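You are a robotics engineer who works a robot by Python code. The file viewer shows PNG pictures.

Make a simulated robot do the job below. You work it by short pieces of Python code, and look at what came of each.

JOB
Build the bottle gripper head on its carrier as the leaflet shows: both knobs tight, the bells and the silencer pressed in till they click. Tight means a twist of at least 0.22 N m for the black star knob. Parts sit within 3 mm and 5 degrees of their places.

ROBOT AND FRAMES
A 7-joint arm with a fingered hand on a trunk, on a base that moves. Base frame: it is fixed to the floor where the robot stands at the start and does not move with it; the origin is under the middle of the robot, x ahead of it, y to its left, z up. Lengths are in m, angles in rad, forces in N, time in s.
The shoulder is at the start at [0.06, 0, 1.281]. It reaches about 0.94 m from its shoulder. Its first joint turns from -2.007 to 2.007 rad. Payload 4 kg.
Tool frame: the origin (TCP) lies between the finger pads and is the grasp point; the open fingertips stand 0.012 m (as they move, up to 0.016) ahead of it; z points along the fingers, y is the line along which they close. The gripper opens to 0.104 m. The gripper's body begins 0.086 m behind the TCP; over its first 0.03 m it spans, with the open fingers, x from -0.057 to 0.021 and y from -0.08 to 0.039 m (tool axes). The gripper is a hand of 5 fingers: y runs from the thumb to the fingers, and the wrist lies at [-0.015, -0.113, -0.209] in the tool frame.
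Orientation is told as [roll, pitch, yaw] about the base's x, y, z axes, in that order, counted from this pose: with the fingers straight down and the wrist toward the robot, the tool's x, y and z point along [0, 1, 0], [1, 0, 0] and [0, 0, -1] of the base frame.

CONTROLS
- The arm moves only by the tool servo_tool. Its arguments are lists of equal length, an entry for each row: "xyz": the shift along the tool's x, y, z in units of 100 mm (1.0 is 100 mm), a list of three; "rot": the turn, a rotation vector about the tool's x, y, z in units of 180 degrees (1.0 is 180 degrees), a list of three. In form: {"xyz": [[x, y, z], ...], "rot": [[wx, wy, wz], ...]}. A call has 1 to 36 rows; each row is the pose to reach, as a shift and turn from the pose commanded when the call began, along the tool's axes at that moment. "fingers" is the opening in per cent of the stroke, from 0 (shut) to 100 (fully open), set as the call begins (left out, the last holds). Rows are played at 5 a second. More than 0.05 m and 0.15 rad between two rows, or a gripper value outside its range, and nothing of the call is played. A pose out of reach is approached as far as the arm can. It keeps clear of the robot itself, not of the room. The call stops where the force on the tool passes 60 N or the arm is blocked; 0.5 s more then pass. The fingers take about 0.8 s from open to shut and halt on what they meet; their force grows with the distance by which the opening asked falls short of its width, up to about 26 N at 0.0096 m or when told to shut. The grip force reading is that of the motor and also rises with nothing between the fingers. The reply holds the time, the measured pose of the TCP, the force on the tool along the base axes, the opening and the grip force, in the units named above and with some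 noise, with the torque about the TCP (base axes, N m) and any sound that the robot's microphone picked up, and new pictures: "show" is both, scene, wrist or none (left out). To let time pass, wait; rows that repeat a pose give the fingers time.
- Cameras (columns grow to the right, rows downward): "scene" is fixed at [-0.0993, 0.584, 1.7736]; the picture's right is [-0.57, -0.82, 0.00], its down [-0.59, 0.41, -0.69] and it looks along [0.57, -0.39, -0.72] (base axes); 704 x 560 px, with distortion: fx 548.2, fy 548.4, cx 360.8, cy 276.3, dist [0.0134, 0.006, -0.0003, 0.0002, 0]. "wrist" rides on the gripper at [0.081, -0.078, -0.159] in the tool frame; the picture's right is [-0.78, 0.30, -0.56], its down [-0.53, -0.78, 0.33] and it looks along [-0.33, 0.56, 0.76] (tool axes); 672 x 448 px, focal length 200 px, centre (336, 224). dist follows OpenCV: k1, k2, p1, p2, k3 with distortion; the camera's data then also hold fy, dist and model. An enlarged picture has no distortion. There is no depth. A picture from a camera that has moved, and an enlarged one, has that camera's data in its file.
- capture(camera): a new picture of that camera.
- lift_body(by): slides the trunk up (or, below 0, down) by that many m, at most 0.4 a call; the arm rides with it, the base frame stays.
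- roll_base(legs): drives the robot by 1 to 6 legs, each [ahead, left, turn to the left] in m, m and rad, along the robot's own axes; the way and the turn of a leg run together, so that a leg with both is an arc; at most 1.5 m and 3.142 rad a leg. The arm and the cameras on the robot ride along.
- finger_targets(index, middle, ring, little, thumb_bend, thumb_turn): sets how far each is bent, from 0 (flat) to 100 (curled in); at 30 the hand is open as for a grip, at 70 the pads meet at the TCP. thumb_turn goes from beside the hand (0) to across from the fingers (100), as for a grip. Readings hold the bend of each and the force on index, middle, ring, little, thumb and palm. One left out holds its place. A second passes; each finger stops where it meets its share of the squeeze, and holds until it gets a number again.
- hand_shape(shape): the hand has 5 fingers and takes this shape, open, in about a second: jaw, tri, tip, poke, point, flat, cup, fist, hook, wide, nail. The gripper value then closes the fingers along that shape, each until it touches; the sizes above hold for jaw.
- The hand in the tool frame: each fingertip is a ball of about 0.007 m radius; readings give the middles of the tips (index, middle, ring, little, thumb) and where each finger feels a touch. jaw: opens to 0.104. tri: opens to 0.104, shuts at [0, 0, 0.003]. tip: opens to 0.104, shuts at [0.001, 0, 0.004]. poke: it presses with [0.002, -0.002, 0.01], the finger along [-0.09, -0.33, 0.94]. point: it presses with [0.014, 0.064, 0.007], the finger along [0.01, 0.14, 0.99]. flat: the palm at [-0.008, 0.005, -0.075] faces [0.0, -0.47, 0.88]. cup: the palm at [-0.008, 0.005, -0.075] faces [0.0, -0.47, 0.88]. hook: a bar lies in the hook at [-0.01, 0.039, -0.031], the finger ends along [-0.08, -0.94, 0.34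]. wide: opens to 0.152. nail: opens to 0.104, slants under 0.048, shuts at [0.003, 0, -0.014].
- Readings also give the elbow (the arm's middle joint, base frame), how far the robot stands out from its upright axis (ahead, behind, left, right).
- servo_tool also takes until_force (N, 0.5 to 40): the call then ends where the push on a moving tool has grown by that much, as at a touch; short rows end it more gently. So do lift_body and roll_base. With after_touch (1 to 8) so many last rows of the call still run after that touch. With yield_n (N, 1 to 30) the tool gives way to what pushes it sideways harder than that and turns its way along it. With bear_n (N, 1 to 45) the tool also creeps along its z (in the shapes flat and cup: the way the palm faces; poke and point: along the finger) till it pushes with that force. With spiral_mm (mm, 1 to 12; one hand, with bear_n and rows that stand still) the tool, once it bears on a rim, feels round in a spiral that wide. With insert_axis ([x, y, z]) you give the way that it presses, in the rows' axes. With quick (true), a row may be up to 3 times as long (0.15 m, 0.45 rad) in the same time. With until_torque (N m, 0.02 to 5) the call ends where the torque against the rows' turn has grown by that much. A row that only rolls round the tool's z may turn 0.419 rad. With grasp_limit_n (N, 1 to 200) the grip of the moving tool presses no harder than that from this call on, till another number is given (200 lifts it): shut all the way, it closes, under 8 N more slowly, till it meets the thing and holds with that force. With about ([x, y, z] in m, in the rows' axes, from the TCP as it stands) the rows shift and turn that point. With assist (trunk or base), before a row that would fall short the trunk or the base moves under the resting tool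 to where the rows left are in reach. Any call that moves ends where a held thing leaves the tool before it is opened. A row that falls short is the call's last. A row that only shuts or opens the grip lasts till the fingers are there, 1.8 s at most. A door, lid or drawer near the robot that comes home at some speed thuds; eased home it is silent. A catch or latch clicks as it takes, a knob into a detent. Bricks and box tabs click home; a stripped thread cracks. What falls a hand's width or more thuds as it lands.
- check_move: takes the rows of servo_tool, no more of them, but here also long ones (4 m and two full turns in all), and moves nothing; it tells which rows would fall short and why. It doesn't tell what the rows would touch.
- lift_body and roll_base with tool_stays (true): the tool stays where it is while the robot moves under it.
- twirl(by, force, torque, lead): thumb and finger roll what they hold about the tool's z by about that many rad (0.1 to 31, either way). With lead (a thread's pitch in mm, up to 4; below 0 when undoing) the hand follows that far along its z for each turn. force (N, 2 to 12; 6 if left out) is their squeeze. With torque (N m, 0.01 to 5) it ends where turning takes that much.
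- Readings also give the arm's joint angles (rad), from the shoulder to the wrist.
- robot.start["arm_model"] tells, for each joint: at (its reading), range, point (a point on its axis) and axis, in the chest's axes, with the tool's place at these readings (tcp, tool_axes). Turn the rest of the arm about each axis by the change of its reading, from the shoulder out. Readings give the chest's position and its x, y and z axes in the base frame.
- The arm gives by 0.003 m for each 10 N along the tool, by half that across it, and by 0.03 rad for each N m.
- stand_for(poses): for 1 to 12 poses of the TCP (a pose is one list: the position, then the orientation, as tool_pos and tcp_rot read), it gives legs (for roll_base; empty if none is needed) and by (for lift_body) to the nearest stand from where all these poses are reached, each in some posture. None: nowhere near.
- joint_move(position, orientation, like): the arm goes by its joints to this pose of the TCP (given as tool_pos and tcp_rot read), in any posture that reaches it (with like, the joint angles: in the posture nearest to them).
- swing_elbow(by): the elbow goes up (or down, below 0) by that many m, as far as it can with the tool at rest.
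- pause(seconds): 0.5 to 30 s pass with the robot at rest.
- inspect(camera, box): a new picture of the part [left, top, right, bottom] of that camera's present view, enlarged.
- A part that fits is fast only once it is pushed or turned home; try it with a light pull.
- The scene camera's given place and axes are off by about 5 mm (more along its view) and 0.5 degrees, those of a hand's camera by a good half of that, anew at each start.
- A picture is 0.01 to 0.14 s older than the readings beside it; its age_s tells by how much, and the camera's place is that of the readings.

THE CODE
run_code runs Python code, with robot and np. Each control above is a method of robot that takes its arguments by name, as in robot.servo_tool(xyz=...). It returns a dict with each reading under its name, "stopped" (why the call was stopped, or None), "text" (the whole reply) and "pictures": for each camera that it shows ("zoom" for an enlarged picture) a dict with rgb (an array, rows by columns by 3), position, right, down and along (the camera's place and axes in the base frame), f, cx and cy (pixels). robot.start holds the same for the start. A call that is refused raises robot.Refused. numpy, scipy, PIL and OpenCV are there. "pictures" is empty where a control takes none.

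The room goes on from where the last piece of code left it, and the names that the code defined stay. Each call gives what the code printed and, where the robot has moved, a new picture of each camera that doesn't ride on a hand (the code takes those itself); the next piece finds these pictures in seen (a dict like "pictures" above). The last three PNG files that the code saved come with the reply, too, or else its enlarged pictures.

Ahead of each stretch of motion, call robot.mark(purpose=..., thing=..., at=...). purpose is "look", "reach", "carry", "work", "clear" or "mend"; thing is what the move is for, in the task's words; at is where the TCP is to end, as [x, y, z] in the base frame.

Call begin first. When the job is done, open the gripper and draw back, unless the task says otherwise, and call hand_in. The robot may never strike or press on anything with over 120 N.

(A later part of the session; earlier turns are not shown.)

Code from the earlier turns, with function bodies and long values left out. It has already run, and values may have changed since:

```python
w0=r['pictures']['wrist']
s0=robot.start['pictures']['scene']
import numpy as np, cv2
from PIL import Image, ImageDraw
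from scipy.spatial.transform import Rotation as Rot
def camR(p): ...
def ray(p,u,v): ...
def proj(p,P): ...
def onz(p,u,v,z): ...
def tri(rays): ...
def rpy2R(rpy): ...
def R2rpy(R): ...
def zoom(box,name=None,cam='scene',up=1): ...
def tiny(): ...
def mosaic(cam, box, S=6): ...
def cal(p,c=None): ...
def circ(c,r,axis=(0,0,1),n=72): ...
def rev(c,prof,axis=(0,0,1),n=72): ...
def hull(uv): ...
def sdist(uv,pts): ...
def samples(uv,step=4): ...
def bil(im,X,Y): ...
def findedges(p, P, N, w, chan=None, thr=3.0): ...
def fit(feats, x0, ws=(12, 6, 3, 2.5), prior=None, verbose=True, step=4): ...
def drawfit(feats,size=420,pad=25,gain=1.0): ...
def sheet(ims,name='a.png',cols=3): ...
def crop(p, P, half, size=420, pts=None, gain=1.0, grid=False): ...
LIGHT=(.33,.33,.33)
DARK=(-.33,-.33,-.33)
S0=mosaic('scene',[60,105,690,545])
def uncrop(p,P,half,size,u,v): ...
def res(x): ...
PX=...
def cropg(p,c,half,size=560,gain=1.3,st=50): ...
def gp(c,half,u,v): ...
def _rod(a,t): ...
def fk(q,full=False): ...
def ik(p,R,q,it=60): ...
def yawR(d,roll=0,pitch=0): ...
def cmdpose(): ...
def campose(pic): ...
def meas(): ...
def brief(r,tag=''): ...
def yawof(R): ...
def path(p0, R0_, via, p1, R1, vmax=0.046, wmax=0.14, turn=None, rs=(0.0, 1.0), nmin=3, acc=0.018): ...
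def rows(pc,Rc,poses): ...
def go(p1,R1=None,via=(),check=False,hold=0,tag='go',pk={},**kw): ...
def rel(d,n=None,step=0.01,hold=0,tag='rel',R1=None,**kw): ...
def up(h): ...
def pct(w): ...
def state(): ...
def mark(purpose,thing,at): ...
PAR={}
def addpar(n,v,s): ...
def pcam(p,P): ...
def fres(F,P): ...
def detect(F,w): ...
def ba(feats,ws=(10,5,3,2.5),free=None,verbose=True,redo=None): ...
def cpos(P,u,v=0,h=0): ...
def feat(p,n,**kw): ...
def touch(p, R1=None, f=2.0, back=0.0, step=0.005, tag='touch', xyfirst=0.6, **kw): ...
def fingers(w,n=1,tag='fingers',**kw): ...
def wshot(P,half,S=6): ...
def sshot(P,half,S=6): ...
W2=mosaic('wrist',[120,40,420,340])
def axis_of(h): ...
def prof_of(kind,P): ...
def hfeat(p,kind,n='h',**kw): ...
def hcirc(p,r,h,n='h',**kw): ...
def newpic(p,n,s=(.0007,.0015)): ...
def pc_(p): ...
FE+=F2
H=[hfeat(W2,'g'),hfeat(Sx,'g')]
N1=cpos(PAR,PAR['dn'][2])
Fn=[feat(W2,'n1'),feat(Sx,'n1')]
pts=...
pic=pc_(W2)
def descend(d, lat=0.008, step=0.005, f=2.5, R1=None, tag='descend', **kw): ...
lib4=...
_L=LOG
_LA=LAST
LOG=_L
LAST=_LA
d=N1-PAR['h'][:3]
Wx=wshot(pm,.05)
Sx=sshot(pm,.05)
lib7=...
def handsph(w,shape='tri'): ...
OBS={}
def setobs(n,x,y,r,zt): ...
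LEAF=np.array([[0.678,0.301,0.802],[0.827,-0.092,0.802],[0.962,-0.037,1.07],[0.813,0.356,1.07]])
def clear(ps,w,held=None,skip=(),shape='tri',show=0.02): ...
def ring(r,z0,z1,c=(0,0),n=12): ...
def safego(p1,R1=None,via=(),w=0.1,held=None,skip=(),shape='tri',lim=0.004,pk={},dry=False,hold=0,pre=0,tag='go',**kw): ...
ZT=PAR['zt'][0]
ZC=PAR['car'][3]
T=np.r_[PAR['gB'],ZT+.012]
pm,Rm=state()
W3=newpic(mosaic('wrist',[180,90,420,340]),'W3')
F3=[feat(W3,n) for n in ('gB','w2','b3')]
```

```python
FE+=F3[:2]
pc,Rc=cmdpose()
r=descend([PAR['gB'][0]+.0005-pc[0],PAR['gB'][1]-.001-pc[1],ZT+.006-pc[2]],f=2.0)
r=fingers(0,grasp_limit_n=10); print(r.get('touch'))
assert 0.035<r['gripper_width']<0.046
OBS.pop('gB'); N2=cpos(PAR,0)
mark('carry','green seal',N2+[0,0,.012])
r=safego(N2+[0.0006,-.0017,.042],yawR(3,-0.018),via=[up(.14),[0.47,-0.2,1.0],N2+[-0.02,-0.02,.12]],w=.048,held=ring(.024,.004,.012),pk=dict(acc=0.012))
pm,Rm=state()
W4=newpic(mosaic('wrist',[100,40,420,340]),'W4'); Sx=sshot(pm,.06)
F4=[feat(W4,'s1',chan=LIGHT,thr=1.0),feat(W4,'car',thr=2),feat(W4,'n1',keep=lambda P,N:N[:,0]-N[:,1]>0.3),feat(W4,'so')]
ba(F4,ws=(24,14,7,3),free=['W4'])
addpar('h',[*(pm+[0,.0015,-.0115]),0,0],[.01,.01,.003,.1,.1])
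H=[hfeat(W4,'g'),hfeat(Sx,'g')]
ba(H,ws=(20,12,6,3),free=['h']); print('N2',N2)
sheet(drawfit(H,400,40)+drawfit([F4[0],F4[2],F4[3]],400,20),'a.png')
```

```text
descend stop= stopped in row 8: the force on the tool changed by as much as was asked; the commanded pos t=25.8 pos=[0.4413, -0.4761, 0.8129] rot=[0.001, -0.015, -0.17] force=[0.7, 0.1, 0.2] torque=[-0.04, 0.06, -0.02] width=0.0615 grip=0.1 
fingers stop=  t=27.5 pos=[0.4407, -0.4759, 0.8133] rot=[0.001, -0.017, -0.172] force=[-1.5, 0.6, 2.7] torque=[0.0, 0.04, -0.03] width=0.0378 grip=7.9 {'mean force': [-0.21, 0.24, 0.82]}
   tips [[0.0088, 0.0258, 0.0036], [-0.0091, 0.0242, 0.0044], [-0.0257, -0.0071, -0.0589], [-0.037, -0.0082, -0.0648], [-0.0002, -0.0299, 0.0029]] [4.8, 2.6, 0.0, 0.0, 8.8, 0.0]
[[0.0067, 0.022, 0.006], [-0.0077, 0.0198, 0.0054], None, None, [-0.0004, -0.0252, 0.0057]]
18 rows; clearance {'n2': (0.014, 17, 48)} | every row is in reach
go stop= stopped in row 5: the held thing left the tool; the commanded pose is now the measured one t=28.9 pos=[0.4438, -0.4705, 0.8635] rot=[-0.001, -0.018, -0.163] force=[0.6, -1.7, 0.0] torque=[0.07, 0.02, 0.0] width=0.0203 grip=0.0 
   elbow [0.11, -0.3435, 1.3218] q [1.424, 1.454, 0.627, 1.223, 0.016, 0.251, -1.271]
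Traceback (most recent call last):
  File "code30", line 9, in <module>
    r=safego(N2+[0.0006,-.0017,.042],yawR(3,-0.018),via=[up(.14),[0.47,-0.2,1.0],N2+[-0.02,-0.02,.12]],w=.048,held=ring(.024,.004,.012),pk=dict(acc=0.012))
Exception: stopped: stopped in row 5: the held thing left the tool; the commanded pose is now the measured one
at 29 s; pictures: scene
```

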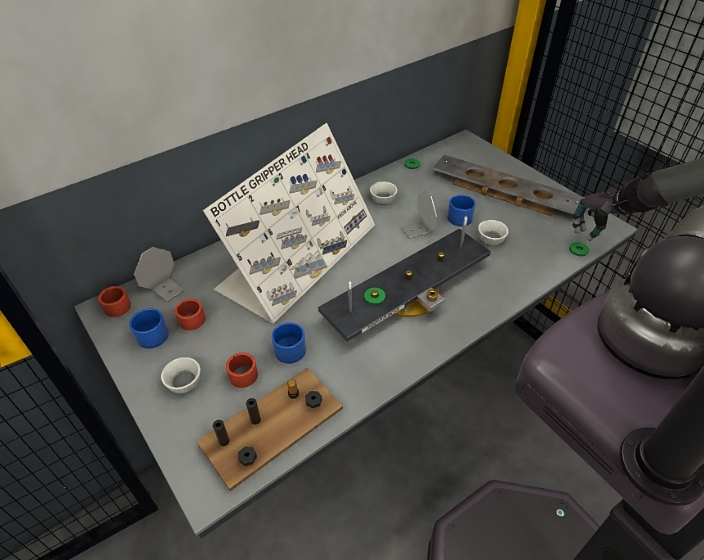

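```python
pm,Rm=state()
G=np.r_[PAR['gB'],ZT]
Wx=newpic(wshot(G,.05),'Wx'); Sx=sshot(G,.05)
addpar('gB2',PAR['gB'],.02)
Fx=[feat(Sx,'gB2')]; ba(Fx,ws=(24,14,7,3),free=['gB2']); print(PAR['gB'])
sheet([crop(Wx,G,.05,450),drawfit(Fx,450,40)[0]])
```

```text
cmd [ 0.4405 -0.4692  0.86  ] [-0.16 -1.13 -9.5 ] meas [ 0.4413 -0.4689  0.8613] [-0.12 -1.06 -9.42] q [1.424, 1.454, 0.627, 1.223, 0.016, 0.251, -1.271]
gB2 [ 0.4425 -0.4722] +- [0.08 0.1 ]
S/gB2 64/64:0.08
[ 0.4413 -0.4747]
at 29 s; pictures: scene, a.png
```

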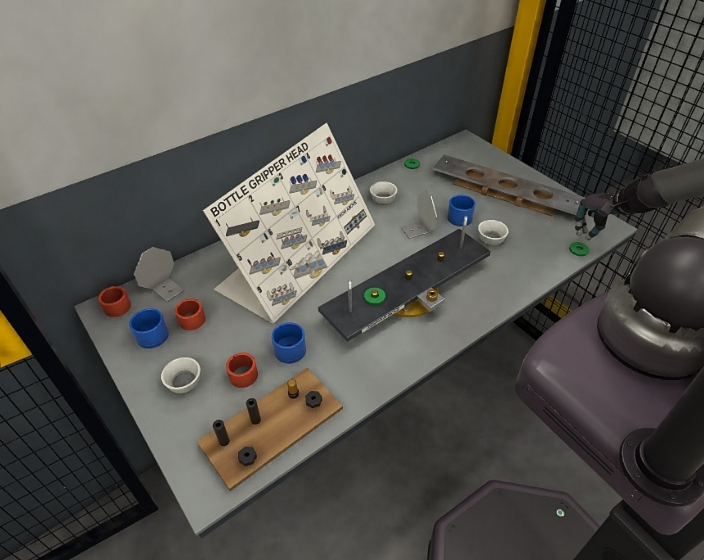

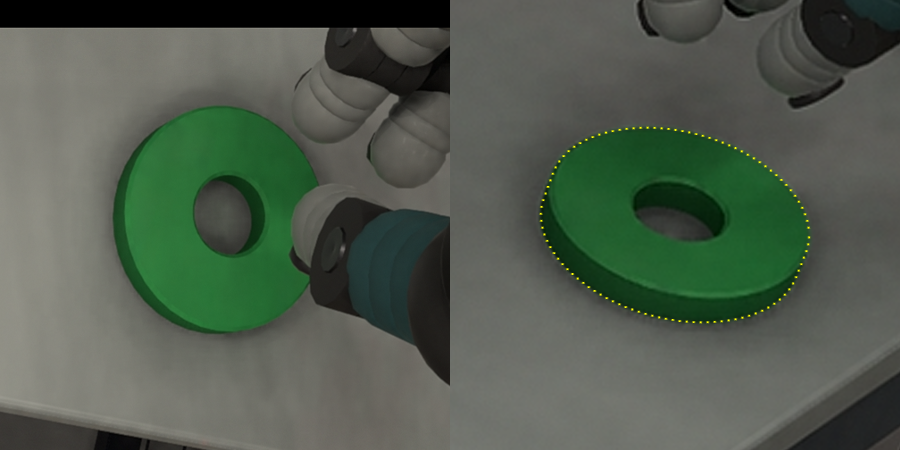

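```python
mark('mend','green seal',[*PAR['gB2'],ZT+.011])
pc,Rc=cmdpose()
r=descend([PAR['gB2'][0]+.0008-pc[0],PAR['gB2'][1]-.0012-pc[1],ZT+.006-pc[2]],lat=0.015,f=2.0,R1=yawR(-10,-0.022),fingers=pct(0.060))
def bear(n,rows_=3,tag='bear',**kw):
    return brief(robot.servo_tool(xyz=[[0,0,0]]*rows_,rot=[[0,0,0]]*rows_,bear_n=n,**kw),tag)
r=bear(5); print(r['fingertips'],r['finger forces'],r.get('touch'))
r=fingers(0,grasp_limit_n=6,bear_n=5); print(r.get('touch'))
pm,Rm=state()
Wx=wshot(pm,.05); Sx=sshot(pm,.05)
sheet([crop(Wx,pm,.04,450),crop(Sx,pm,.04,450,gain=1.3)])
```

```text
descend stop= stopped in row 12: the force on the tool changed by as much as was asked; the commanded po t=32.6 pos=[0.4449, -0.4749, 0.8126] rot=[-0.001, -0.017, -0.171] force=[-0.1, 0.8, 1.0] torque=[0.03, 0.06, -0.01] width=0.0594 grip=0.0 
bear stop=  t=33.4 pos=[0.4448, -0.4752, 0.8124] rot=[0.001, -0.015, -0.171] force=[0.0, 1.5, 5.4] torque=[0.12, 0.24, -0.01] width=0.06 grip=0.1 {'mean force': [-0.23, 0.15, 3.55]}
[[0.0079, 0.0369, 0.0042], [-0.0093, 0.0369, 0.0043], [-0.0251, -0.0071, -0.0551], [-0.0373, -0.0085, -0.0621], [0.0003, -0.0381, 0.0032]] [0.1, 0.6, 0.0, 0.0, 5.7, 0.0] [None, [-0.0133, 0.0371, 0.0128], None, None, [0.0044, -0.043, 0.0109]]
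fingers stop=  t=34.3 pos=[0.4446, -0.4751, 0.8125] rot=[-0.002, -0.012, -0.17] force=[-0.7, 0.5, 4.7] torque=[0.05, 0.18, -0.02] width=0.0461 grip=0.1 
   tips [[0.0084, 0.0263, 0.0031], [-0.0088, 0.0263, 0.0039], [-0.0251, -0.0071, -0.0551], [-0.0373, -0.0085, -0.0621], [-0.0001, -0.0364, 0.0029]] [0.2, 0.1, 0.0, 0.0, 4.3, 0.1]
[None, None, None, None, [0.0043, -0.04, 0.0119]]
cmd [ 0.4443 -0.4743  0.8099] [ 0.   -1.26 -9.99] meas [ 0.4434 -0.4735  0.8117] [-0.01 -0.85 -9.82] q [1.4, 1.593, 0.634, 1.087, -0.007, 0.257, -1.306]
at 34 s; pictures: scene, a.png
```

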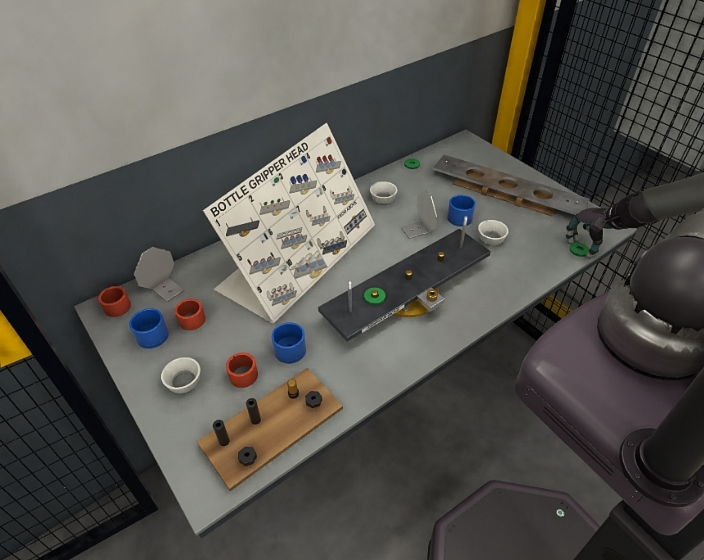

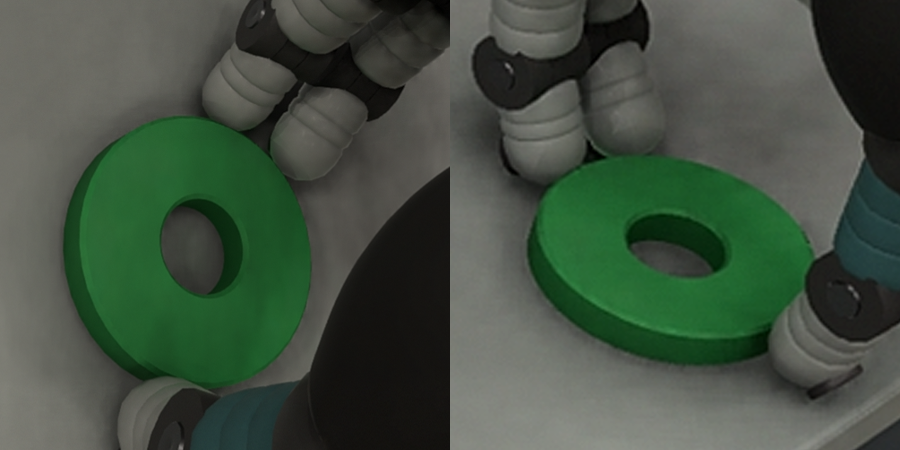

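```python
r=fingers(0,n=4,grasp_limit_n=7,bear_n=2); print(r.get('touch'))
pm,Rm=state()
Wx=wshot(pm,.05); Sx=sshot(pm,.05)
sheet([crop(Wx,pm,.04,450),crop(Sx,pm,.04,450,gain=1.3)])
```

```text
fingers stop=  t=35.9 pos=[0.4444, -0.4751, 0.8126] rot=[-0.001, -0.017, -0.171] force=[-0.4, 0.5, 2.4] torque=[-0.03, 0.06, 0.01] width=0.0378 grip=7.3 {'mean force': [-0.05, -0.01, 2.9]}
   tips [[0.009, 0.0221, 0.0038], [-0.0086, 0.018, 0.0034], [-0.024, -0.0063, -0.0631], [-0.0365, -0.0067, -0.0689], [0.0002, -0.0347, 0.0018]] [3.9, 2.5, 0.1, 0.0, 7.7, 0.0]
[[0.0083, 0.0173, 0.0054], [-0.0064, 0.0145, 0.0056], None, None, [0.0014, -0.0318, 0.0054]]
cmd [ 0.4447 -0.4747  0.8114] [ 0.01 -1.26 -9.99] meas [ 0.4432 -0.4751  0.8127] [-0.16 -0.99 -9.82] q [1.405, 1.595, 0.639, 1.091, -0.007, 0.253, -1.311]
at 36 s; pictures: scene, a.png
```

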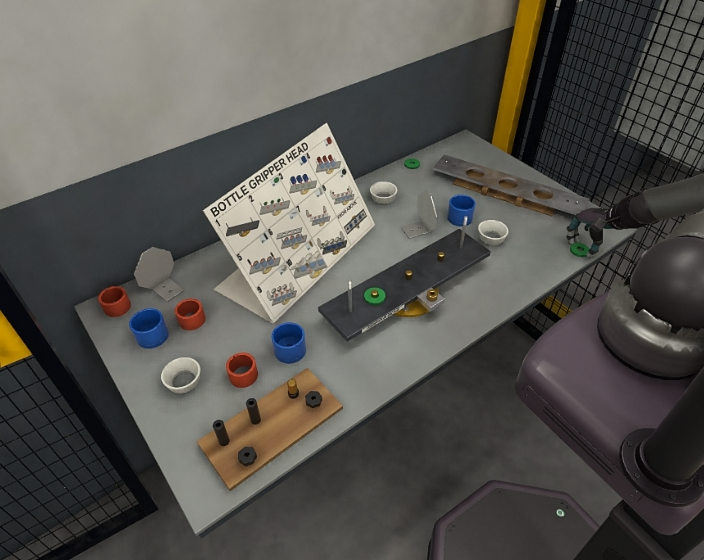

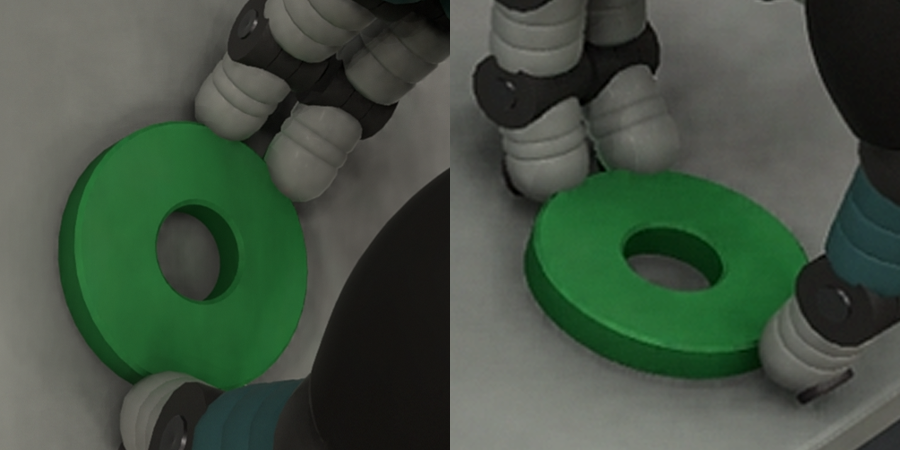

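```python
addpar('gB3',PAR['gB2']+[-.004,.003],.02)
Fx=[feat(Sx,'gB3')]; ba(Fx,ws=(16,9,5,3),free=['gB3'])
pc,Rc=cmdpose(); G=PAR['gB3']
t=np.array([G[0]+.0008,G[1]-.001,0.8128]); print(t-pc)
R1=yawR(-10,-0.018)
ps=[(pc+[0,0,.002],Rc),((pc+t)/2+[0,0,.0015],R1),(t,R1),(t-[0,0,.0005],R1)]
r=brief(robot.servo_tool(**rows(pc,Rc,ps),fingers=pct(0.058)))
r=fingers(0,n=2,grasp_limit_n=3); print(r.get('touch'))
pm,Rm=state()
Wx=wshot(pm,.05); Sx=sshot(pm,.05)
sheet([crop(Wx,pm,.04,450),crop(Sx,pm,.04,450,gain=1.3)])
```

```text
gB3 [ 0.4393 -0.4715] +- [0.1  0.09]
S/gB3 51/64:0.12
[-0.0047  0.0022  0.0014]
 stop=  t=37.4 pos=[0.44, -0.471, 0.8122] rot=[-0.001, -0.019, -0.171] force=[-0.2, 0.2, 0.1] torque=[-0.01, -0.01, 0.06] width=0.0581 grip=0.2 
fingers stop=  t=39.1 pos=[0.4401, -0.471, 0.8124] rot=[-0.001, -0.019, -0.171] force=[0.9, -0.6, 0.7] torque=[0.05, 0.03, -0.02] width=0.0402 grip=3.0 {'mean force': [0.01, -0.19, 0.8]}
   tips [[0.0096, 0.0263, 0.0039], [-0.0091, 0.0248, 0.0032], [-0.0249, -0.0056, -0.0607], [-0.0375, -0.0066, -0.0655], [0.0005, -0.0316, 0.0028]] [2.2, 1.2, 0.0, 0.0, 3.2, 0.0]
[[0.009, 0.021, 0.0056], [-0.006, 0.0204, 0.0057], None, None, [-0.0001, -0.0258, 0.0048]]
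cmd [ 0.4399 -0.4722  0.8123] [ -0.01  -1.03 -10.  ] meas [ 0.4398 -0.4714  0.8142] [-0.02 -1.04 -9.82] q [1.417, 1.59, 0.642, 1.114, -0.01, 0.243, -1.316]
at 39 s; pictures: scene, a.png
```

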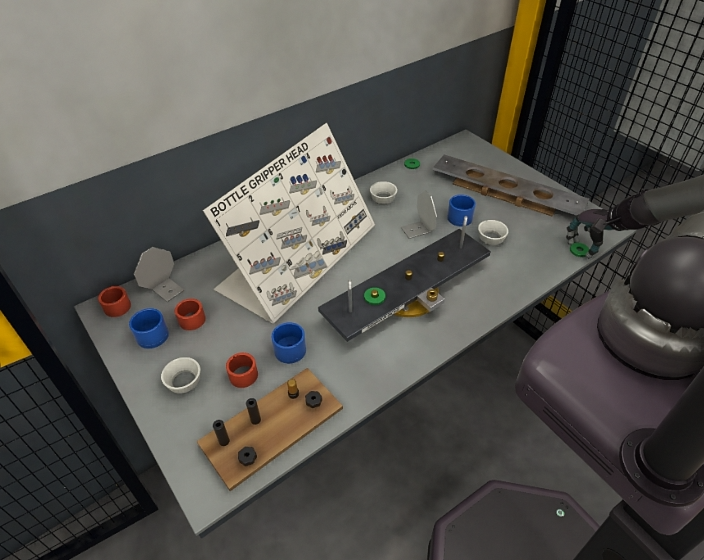

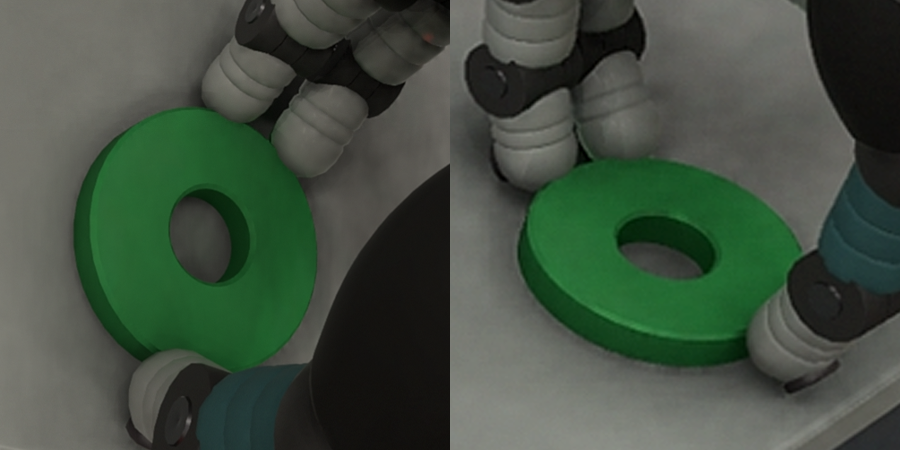

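```python
mark('carry','green seal',N2+[0,0,.012])
r=safego(N2+[0.0025,-.0025,.042],yawR(3,-0.018),via=[up(.07),[0.48,-0.3,0.95],[0.49,-0.12,0.97],N2+[-0.01,-0.01,.11]],w=.048,held=ring(.024,.004,.012),pk=dict(acc=0.005,vmax=0.04))
print(r['fingertips'],r['finger forces'],r.get('touch'))
pm,Rm=state()
W4=newpic(mosaic('wrist',[100,40,420,340]),'W4'); Sx=sshot(pm,.06)
F4=[feat(W4,'s1',chan=LIGHT,thr=1.0),feat(W4,'car',thr=2),feat(W4,'n1',keep=lambda P,N:N[:,0]-N[:,1]>0.3),feat(W4,'so')]
ba(F4,ws=(24,14,7,3),free=['W4'])
addpar('h',[*(pm+[-.002,.0015,-.0115]),0,0],[.01,.01,.003,.1,.1])
H=[hfeat(W4,'g'),hfeat(Sx,'g')]
ba(H,ws=(20,12,6,3),free=['h']); print('N2',N2)
sheet(drawfit(H,400,40)+drawfit([F4[0],F4[2],F4[3]],400,20),'a.png')
```

```text
23 rows; clearance {'n2': (0.013, 22, 47)} | every row is in reach
go stop=  t=44.8 pos=[0.5774, -0.0127, 0.8989] rot=[0.001, -0.022, 0.047] force=[0.5, -0.3, 0.3] torque=[0.02, -0.02, -0.03] width=0.0391 grip=3.3 
   elbow [0.3356, -0.1769, 1.4025] q [0.567, 1.218, 0.578, 1.794, 0.445, -0.475, -1.03]
[[0.0096, 0.0263, 0.0039], [-0.0088, 0.0238, 0.0044], [-0.0249, -0.0056, -0.0607], [-0.0375, -0.0066, -0.0655], [0.0002, -0.0311, 0.0027]] [1.8, 0.8, 0.0, 0.0, 2.5, 0.1] [[0.0074, 0.0208, 0.0057], [-0.0064, 0.019, 0.0054], None, None, [-0.0012, -0.0263, 0.0059]]
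cmd [ 0.5779 -0.0135  0.8993] [-0.   -1.03  2.99] meas [ 0.5779 -0.0111  0.8992] [ 0.03 -1.32  2.62] q [0.567, 1.218, 0.578, 1.794, 0.445, -0.475, -1.03]
W4 [ 0.0003  0.0007  0.0004 -0.0007 -0.0004 -0.0021] +- [0.09 0.13 0.04 0.47 0.45 0.33]
W4/s1 329/590:0.49; W4/car 198/567:0.19; W4/n1 64/67:0.47; W4/so 38/217:0.27
h [ 0.5756 -0.0113  0.8888 -0.0008  0.021 ] +- [0.09 0.07 0.15 4.21 4.12]
W4/h 145/181:0.16; S/h 56/72:0.21
N2 [ 0.5753 -0.0108  0.8571]
at 45 s; pictures: scene, a.png
```

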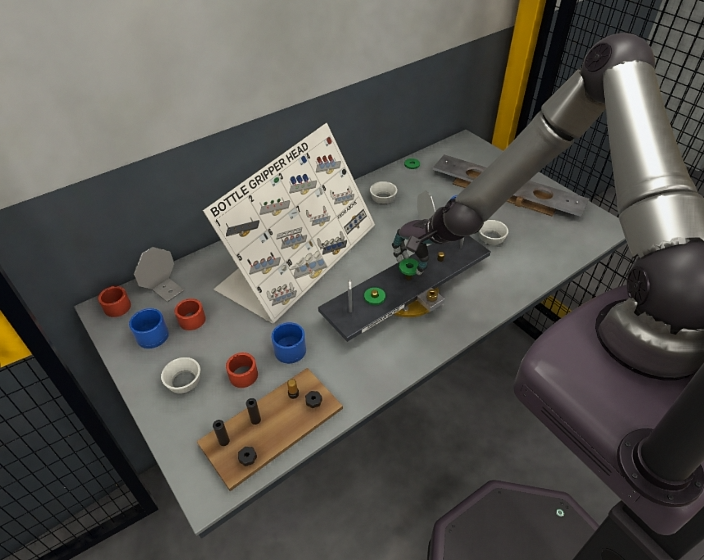

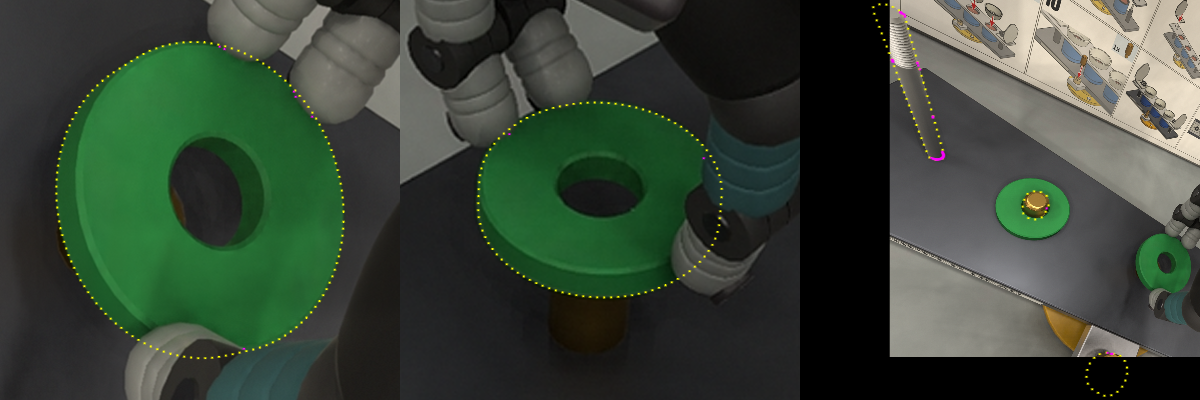

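```python
FE+=F4
r=descend(N2-PAR['h'][:3]+[0,0,-.003],f=2.0)
pm,Rm=state()
Sx=sshot(pm,.04)
cS=cal(S0); s0c=cal(dict(s0,cam='scene')); w0c=pcam(dict(w0,cam='wrist',id='W0'),PAR)
# wall: the line between the dark and the light paint, seen by both cameras
def plane(c,a,b):
    o,d1=ray(c,*a);_,d2=ray(c,*b);n=np.cross(d1,d2);return o,n/np.linalg.norm(n)
o2,n2=plane(w0c,(632/2,0),(918/2,316/2))
for uv in ((0,415/2),(500/2,237/2),(1025/2,54/2)):
    o,d=ray(s0c,*uv); print('paint line',o+d*((o2-o)@n2)/(d@n2))
print('table back',[onz(cS,u*3,v*3,ZT) for u,v in ((28,403),(808,49))],'gC',PAR['gC'])
print('wall foot',[onz(s0c,u/2,v/2,0) for u,v in ((272,950),(305,932))])
sheet([crop(Sx,pm,.04,450,gain=1.3),crop(S0,(600,2150),300,450,gain=2.5),crop(S0,(2450,250),300,450,gain=2.5)])
```

```text
descend stop= stopped in row 8: the force on the tool changed by as much as was asked; the commanded pos t=47.2 pos=[0.5772, -0.0129, 0.8695] rot=[0.0, -0.022, 0.047] force=[-0.3, 0.6, 0.3] torque=[0.0, -0.01, -0.01] width=0.0389 grip=2.3 
cmd [ 0.5778 -0.0129  0.8683] [-0.   -1.03  3.  ] meas [ 0.5758 -0.0115  0.8698] [ 0.02 -1.38  2.67] q [0.569, 1.307, 0.571, 1.749, 0.379, -0.501, -1.011]
paint line [0.9838 0.6852 1.1129]
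paint line [1.0302 0.1324 1.1029]
paint line [ 1.0675 -0.7865  1.099 ]
table back [array([0.9902, 0.6596, 0.802 ]), array([ 1.0568, -0.6356,  0.802 ])] gC [ 0.9954 -0.3588]
wall foot [array([0.9982, 0.7474, 0.    ]), array([0.9973, 0.6914, 0.    ])]
at 47 s; pictures: scene, a.png
```

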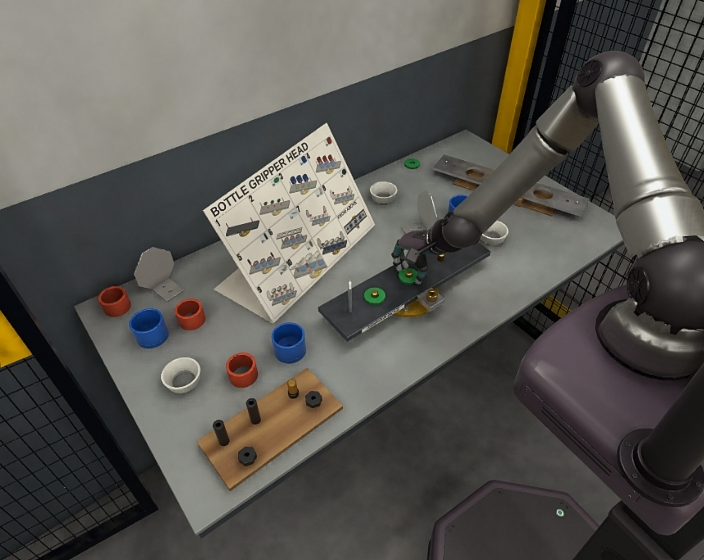

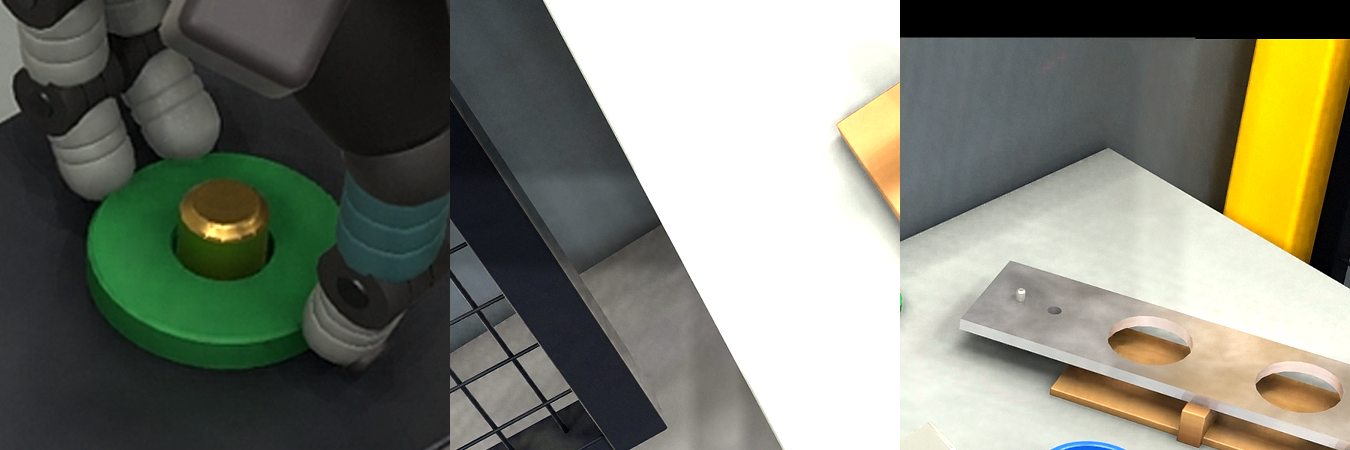

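```python
lib7=lib7.replace("1.025-0.05*Q[...,1]","1.033-0.0514*Q[...,1]"); _O=OBS; exec(lib7); OBS=_O; open('lib7.py','w').write(lib7)
mark('clear','green seal',pm)
fingers(0.058)
T=np.r_[PAR['gC'],ZT+.011]
print('grasp pose clearance',[ (y,clear([(T,yawR(y,-.018))],.058,skip=('gC',),show=.03)) for y in (-45,-52,-58)])
mark('reach','green seal',T)
r=safego([0.67,-0.10,0.99],yawR(-52,-0.018),via=[up(.11)],w=.058,skip=('car',),pk=dict(rs=(0.15,1)))
def roll(legs,**kw):
    r=brief(robot.roll_base(legs=legs,**kw),'roll'); print('   base',r['robot x, y, heading'],'chest',r['chest position'],'elbow',r['elbow']); return r
r=roll([[0.26,-0.25,0]])
pm,Rm=state(); tiny()
```

```text
fingers stop=  t=48.7 pos=[0.577, -0.0131, 0.8694] rot=[0.0, -0.019, 0.047] force=[-0.4, -0.8, -0.6] torque=[-0.02, 0.0, 0.0] width=0.0603 grip=0.0 {'mean force': [0.05, 0.32, 0.34]}
   tips [[0.0088, 0.0363, 0.0047], [-0.0079, 0.0357, 0.0033], [-0.0252, -0.0063, -0.0554], [-0.0366, -0.0067, -0.0636], [-0.0002, -0.0365, 0.0036]] [0.0, 0.1, 0.0, 0.0, 0.0, 0.0]
grasp pose clearance [(-45, {'pl6': (0.023, 0, 18), 'wall': (0.008, 0, 3)}), (-52, {'pl6': (0.02, 0, 18), 'wall': (0.008, 0, 33)}), (-58, {'pl6': (0.019, 0, 18), 'wall': (-0.003, 0, 33)})]
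11 rows; clearance {'n2': (0.017, 0, 10), 'so': (0.012, 0, 11)} | every row is in reach
go stop=  t=51.4 pos=[0.6708, -0.0996, 0.991] rot=[-0.001, -0.019, -0.909] force=[0.3, 0.2, -0.3] torque=[-0.01, 0.02, -0.02] width=0.0603 grip=0.1 
   elbow [0.3526, -0.0974, 1.4473] q [0.332, 1.077, 0.464, 1.417, 1.606, -0.805, -1.204]
roll stop=  t=54.1 pos=[0.9239, -0.3496, 0.9914] rot=[-0.002, -0.017, -0.91] force=[0.1, -0.2, -1.0] torque=[0.01, 0.03, 0.0] width=0.0603 grip=0.1 
   base [0.2545, -0.2486, -0.004] chest [0.2557, -0.2502, 1.2802] elbow [0.6064, -0.3489, 1.4462]
cmd [ 0.9236 -0.3502  0.9908] [ -0.07  -1.01 -52.08] meas [ 0.9243 -0.3498  0.9912] [ -0.2   -1.05 -52.16] q [0.332, 1.077, 0.463, 1.417, 1.606, -0.805, -1.204]
at 54 s; pictures: scene, t.png
```

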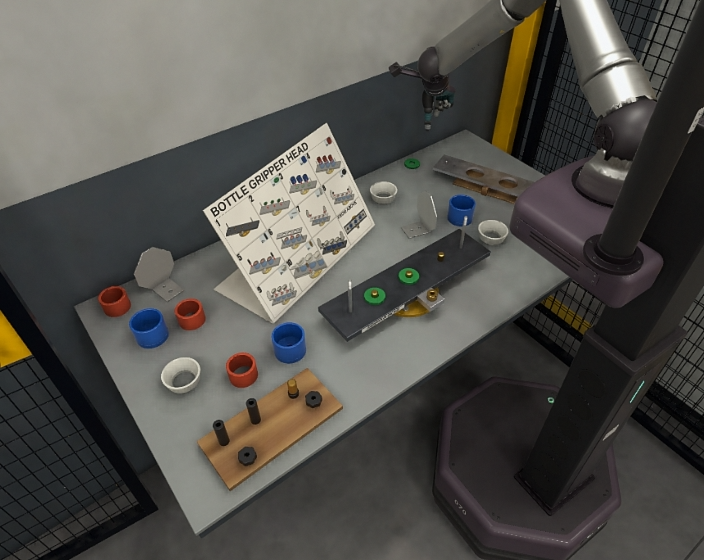

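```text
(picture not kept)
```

```python
W5=newpic(mosaic('wrist',[40,20,470,448]),'W5')
F5=[feat(W5,n) for n in ('gC','w3','b3','w2')]
ba(F5,ws=(24,14,7,3),free=['W5'])
Image.fromarray(W5['rgb']).resize((W5['rgb'].shape[1]//3,W5['rgb'].shape[0]//3),Image.LANCZOS).save('a.png')
```

```text
W5 [-0.0007 -0.0012  0.0003  0.0026  0.0001  0.0007] +- [0.22 0.14 0.15 0.48 0.63 0.34]
W5/gC 89/109:0.70; W5/w3 394/394:0.22; W5/b3 138/303:0.40; W5/w2 0/281:-1.00
at 54 s; pictures: a.png
```

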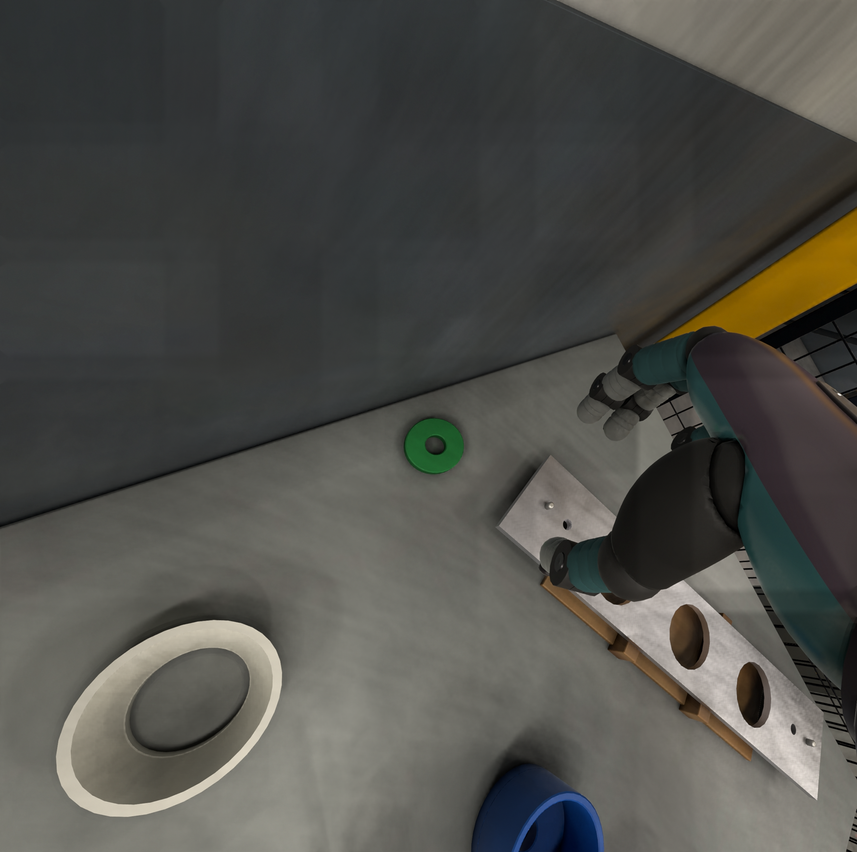

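```python
FE+=F5[:3]
addpar('pl',[.728,-.4955,np.radians(24.9),.838],.03); addpar('dpl',[.2192,.040,.008,.0275,.102,.17,.0047],[.002,.002,.002,.003,.0002,.0003,.001])
def ppos(P,u,v=0,h=0,n='pl'):
    x,y,a,z=P[n][:4]; return np.array([x+np.cos(a)*u-np.sin(a)*v,y+np.sin(a)*u+np.cos(a)*v,z+h])
def plfeat(p,n='pl',holes=(-1,0,1),small=(-1,1)):
    L=[dict(p=p,nm='plo',dep=[n,'dpl'],f=lambda P:np.array([ppos(P,a*P['dpl'][0],b*P['dpl'][1],-h*P['dpl'][2],n) for a in (1,-1) for b in (1,-1) for h in (0,1)]),chan=None,thr=3,step=8)]
    for s_ in holes: L.append(dict(p=p,nm='plH%d'%s_,dep=[n,'dpl'],f=lambda P,s_=s_:circ(ppos(P,s_*P['dpl'][4],0,0,n),P['dpl'][3]),chan=None,thr=2))
    for s_ in small: L.append(dict(p=p,nm='plh%d'%s_,dep=[n,'dpl'],f=lambda P,s_=s_:circ(ppos(P,s_*P['dpl'][5],0,0,n),P['dpl'][6]),chan=DARK,thr=2,step=2))
    return L
FP=plfeat(S0)+plfeat(W5,holes=(-1,0))
ba(FP,ws=(12,8,5,3),free=['pl','dpl'],verbose=False)
FE+=FP
ba(FE,ws=(3,),redo=F5[:3]+FP,verbose=False)
for n in ('scene','wrist','zt','car','pl','dpl','gC','b3','W0','W1','W2','W3','W4','W5'): print(n,PAR[n])
print([(F['nm'],int((abs(F['d'])<1.2).sum()),F['n']) for F in FP])
c5=pcam(W5,PAR); s0c=cal(dict(s0,cam='scene'))
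o2,n2=plane(c5,(556*3,2*3),(856*3,142*3))
for uv in ((0,415/2),(500/2,237/2),(1025/2,54/2)):
    o,d=ray(s0c,*uv); print('paint line',o+d*((o2-o)@n2)/(d@n2))
print('edge',[onz(c5,u*3,v*3,PAR['zt'][0]) for u,v in ((0,526),(617,334))])
sheet(drawfit(FP,620,10,1.2),'a.png')
```

```text
scene [-0.0068  0.0003 -0.0061  0.0075  0.0004  0.002 ]
wrist [ 0.0009  0.0011 -0.0005  0.0012 -0.0017 -0.0021]
zt [0.8024]
car [ 0.5747 -0.0091  0.0487  0.8575]
pl [ 0.7287 -0.4968  0.4375  0.8353]
dpl [0.2201 0.04   0.0081 0.0277 0.102  0.17   0.0046]
gC [ 0.9942 -0.3567]
b3 [ 0.7147 -0.3039]
W0 [-0.0008  0.0005  0.0005 -0.0005  0.001   0.0009]
W1 [ 0.0011 -0.0004  0.0002  0.0011  0.0007 -0.001 ]
W2 [-0.0001 -0.0003 -0.0012 -0.0015 -0.0007  0.001 ]
W3 [-0.0001 -0.0003 -0.0001  0.0016 -0.0006  0.    ]
W4 [ 0.0002  0.0006  0.0001 -0.0008  0.0001 -0.0016]
W5 [-0.0001 -0.0001  0.0004  0.0004 -0.0008  0.0004]
[('plo', 257, 260), ('plH-1', 61, 61), ('plH0', 58, 59), ('plH1', 57, 57), ('plh-1', 26, 26), ('plh1', 23, 23), ('plo', 311, 367), ('plH-1', 97, 97), ('plH0', 101, 101), ('plh-1', 39, 39), ('plh1', 46, 46)]
paint line [1.0282 0.6908 1.0855]
paint line [1.0641 0.1202 1.0824]
paint line [ 1.0456 -0.7595  1.1114]
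edge [array([ 1.0317, -0.1402,  0.8024]), array([ 1.0543, -0.6364,  0.8024])]
at 54 s; pictures: a.png
```

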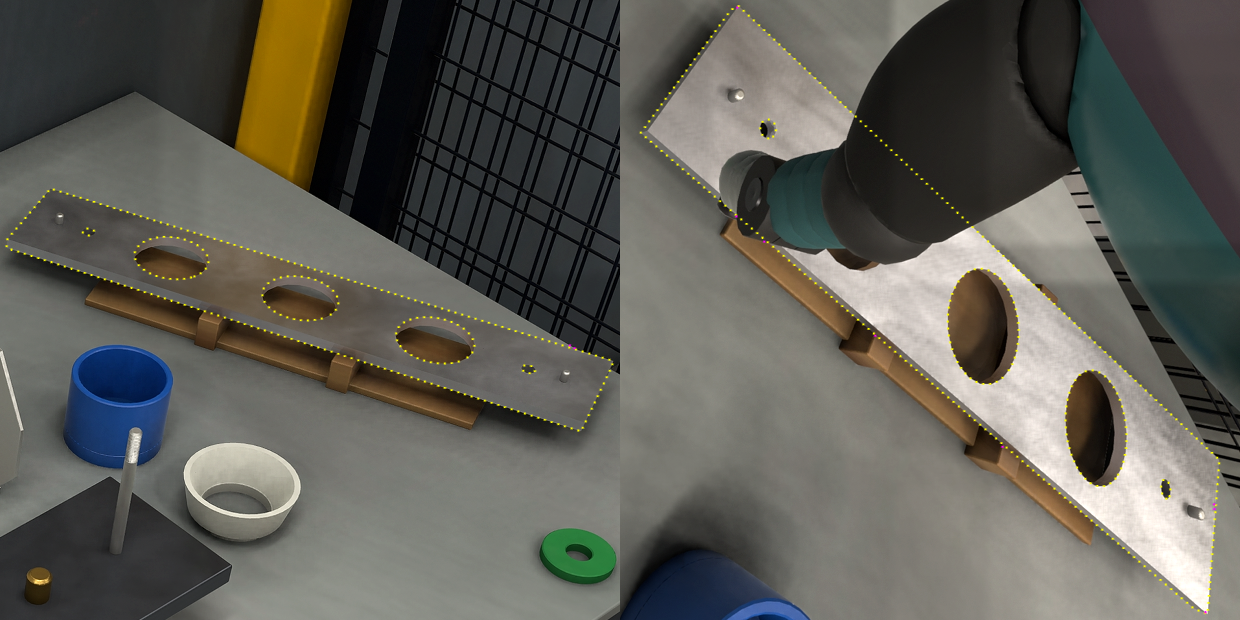

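```python
ZT=PAR['zt'][0]; ZC=PAR['car'][3]
Rg=yawR(-49,-0.018); T=np.r_[PAR['gC'],ZT+.011]-Rg@[0.001,-0.0005,0]
r=safego(T+[0,0,.028],Rg,via=[T+[-.005,0,.10]],w=.058,skip=('gC',),fingers=pct(.058))
pm,Rm=state()
W6=newpic(wshot(T,.05),'W6'); F6=[feat(W6,'gC')]; ba(F6,ws=(20,10,5,3),free=['W6'])
pc,Rc=cmdpose()
r=descend([T[0]-pc[0],T[1]-pc[1],ZT+.006-pc[2]],f=2.0)
r=fingers(0,n=2,grasp_limit_n=3); print(r.get('touch'))
pm,Rm=state()
Wx=wshot(pm,.05); Sx=sshot(pm,.05)
sheet([crop(Wx,pm,.04,450),crop(Sx,pm,.06,450,gain=1.5)])
```

```text
7 rows; clearance {'wall': (0.012, 6, 3)} | every row is in reach
go stop=  t=55.9 pos=[0.9941, -0.3567, 0.8402] rot=[0.001, -0.018, -0.857] force=[0.9, -0.4, -0.1] torque=[0.02, -0.02, -0.01] width=0.0603 grip=0.1 
   elbow [0.6525, -0.3348, 1.2842] q [0.239, 1.546, 0.429, 0.876, 1.567, -0.716, -1.342]
cmd [ 0.9939 -0.3578  0.8415] [ -0.    -1.03 -48.99] meas [ 0.9931 -0.356   0.8417] [  0.1   -0.93 -49.25] q [0.239, 1.546, 0.429, 0.876, 1.567, -0.716, -1.342]
W6 [-0.0001 -0.001   0.0008  0.0012 -0.0004  0.0003] +- [0.3  0.31 0.22 1.34 1.33 1.48]
W6/gC 141/163:0.21
descend stop= stopped in row 8: the force on the tool changed by as much as was asked; the commanded pos t=58.3 pos=[0.9943, -0.359, 0.8134] rot=[0.003, -0.016, -0.859] force=[-0.8, 0.3, 1.3] torque=[0.01, 0.04, 0.02] width=0.06 grip=0.1 
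fingers stop=  t=60.0 pos=[0.9951, -0.3564, 0.8133] rot=[0.003, -0.019, -0.861] force=[-0.9, 0.8, 0.7] torque=[-0.02, 0.01, 0.04] width=0.0413 grip=3.2 {'mean force': [-0.07, 0.01, 0.3]}
   tips [[0.0096, 0.026, 0.0043], [-0.0087, 0.0255, 0.0043], [-0.0256, -0.0072, -0.0605], [-0.0375, -0.0066, -0.0664], [0.0003, -0.0295, 0.0032]] [1.0, 1.4, 0.1, 0.0, 2.7, 0.0]
[[0.0069, 0.0205, 0.0065], [-0.0078, 0.0212, 0.0055], None, None, [-0.0005, -0.0258, 0.0045]]
cmd [ 0.994  -0.3579  0.812 ] [  0.01  -1.02 -49.  ] meas [ 0.9939 -0.3556  0.8135] [  0.12  -1.04 -49.27] q [0.225, 1.625, 0.426, 0.796, 1.559, -0.7, -1.347]
at 60 s; pictures: scene, a.png
```

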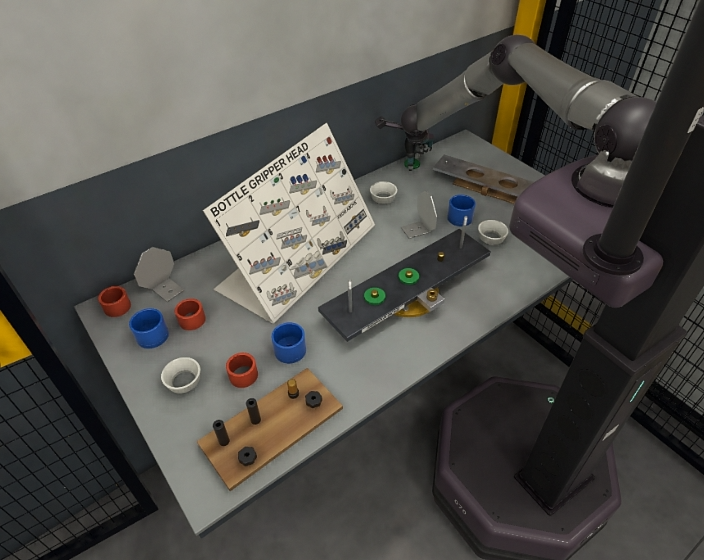

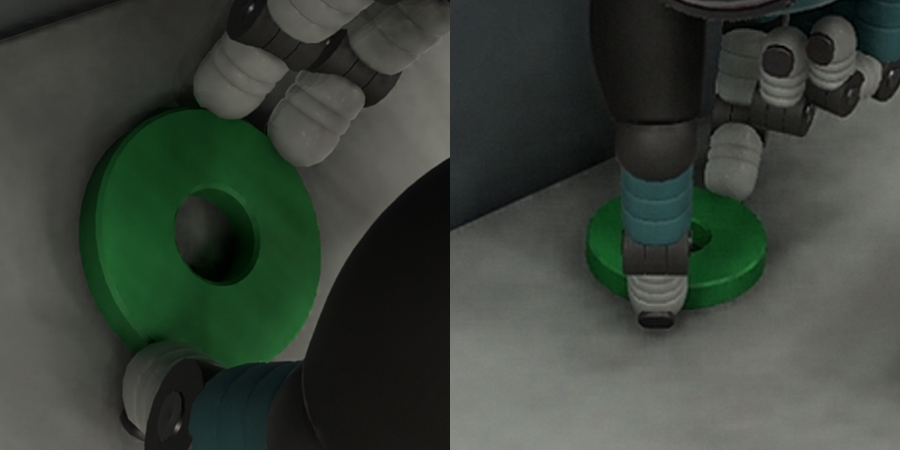

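```python
OBS.pop('gC',None); N1=cpos(PAR,.102);N2=cpos(PAR,0);N3=cpos(PAR,-.102)
for n,u in (('s1',.17),('s2',-.17)): setobs(n,*cpos(PAR,u)[:2],.004,ZC+.099)
Rg=yawR(-54,-0.018); T=N3-Rg@[0.0005,-0.0015,0]
print(clear([(T+[0,0,.011],Rg)],.058,skip=('n3','car'),show=.03))
mark('carry','green seal',T+[0,0,.011])
r=safego(T+[0,0,.042],Rg,via=[up(.07),[0.86,-0.29,0.97],[0.68,-0.16,0.98],T+[0.005,0,.10]],w=.048,held=ring(.024,.004,.012),pk=dict(acc=0.006,vmax=0.042))
print(r['fingertips'],r['finger forces'],r.get('touch'))
pm,Rm=state()
W7=newpic(mosaic('wrist',[100,40,420,400]),'W7'); Sx=sshot(pm,.06)
F7=[feat(W7,'s2',chan=LIGHT,thr=1.0),feat(W7,'car',thr=2),feat(W7,'n2',keep=lambda P,N:N[:,0]-N[:,1]>0.3),feat(W7,'w3'),feat(W7,'b3')]
ba(F7,ws=(24,14,7,3),free=['W7'])
addpar('h',[*(pm+Rm@[.0005,-.0015,.011]),0,0],[.01,.01,.003,.1,.1])
H=[hfeat(W7,'g'),hfeat(Sx,'g')]
ba(H,ws=(20,12,6,3),free=['h']); print('N3',N3)
sheet(drawfit(H,400,40)+drawfit([F7[0],F7[2],F7[3]],400,20),'a.png')
```

```text
{'s2': (0.012, 0, 21)}
22 rows; clearance {'s2': (0.012, 18, 19), 'n3': (0.015, 21, 46), 'wall': (0.013, 0, 3)} | every row is in reach
go stop=  t=65.6 pos=[0.5786, -0.1126, 0.8999] rot=[-0.001, -0.016, -0.943] force=[1.3, 0.1, 0.7] torque=[0.02, 0.04, 0.01] width=0.0403 grip=3.5 
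   elbow [0.6264, -0.1509, 1.4092] q [-0.305, 1.194, 0.559, 2.14, 1.454, -1.187, 0.091]
[[0.0095, 0.0242, 0.0046], [-0.0097, 0.0261, 0.0027], [-0.0256, -0.0072, -0.0605], [-0.0375, -0.0066, -0.0664], [0.0003, -0.0295, 0.0032]] [1.3, 1.2, 0.1, 0.0, 2.5, 0.0] [[0.0075, 0.0205, 0.0077], [-0.0077, 0.0203, 0.0058], None, None, [-0.0015, -0.0242, 0.0066]]
cmd [ 0.5803 -0.1123  0.8995] [ -0.01  -1.04 -54.  ] meas [ 0.5786 -0.1109  0.9003] [ -0.22  -1.   -54.13] q [-0.305, 1.194, 0.559, 2.14, 1.454, -1.187, 0.091]
W7 [-0.0017  0.0006  0.0026  0.0047  0.003   0.0026] +- [0.08 0.07 0.05 0.22 0.33 0.19]
W7/s2 67/310:1.16; W7/car 121/10965:0.77; W7/n2 46/69:0.39; W7/w3 141/182:0.68; W7/b3 166/173:0.25
h [ 0.5783 -0.1105  0.8875  0.0095  0.0191] +- [0.04 0.1  0.13 5.33 3.46]
W7/h 130/180:0.24; S/h 30/69:0.99
N3 [ 0.5797 -0.111   0.8575]
at 66 s; pictures: scene, a.png
```

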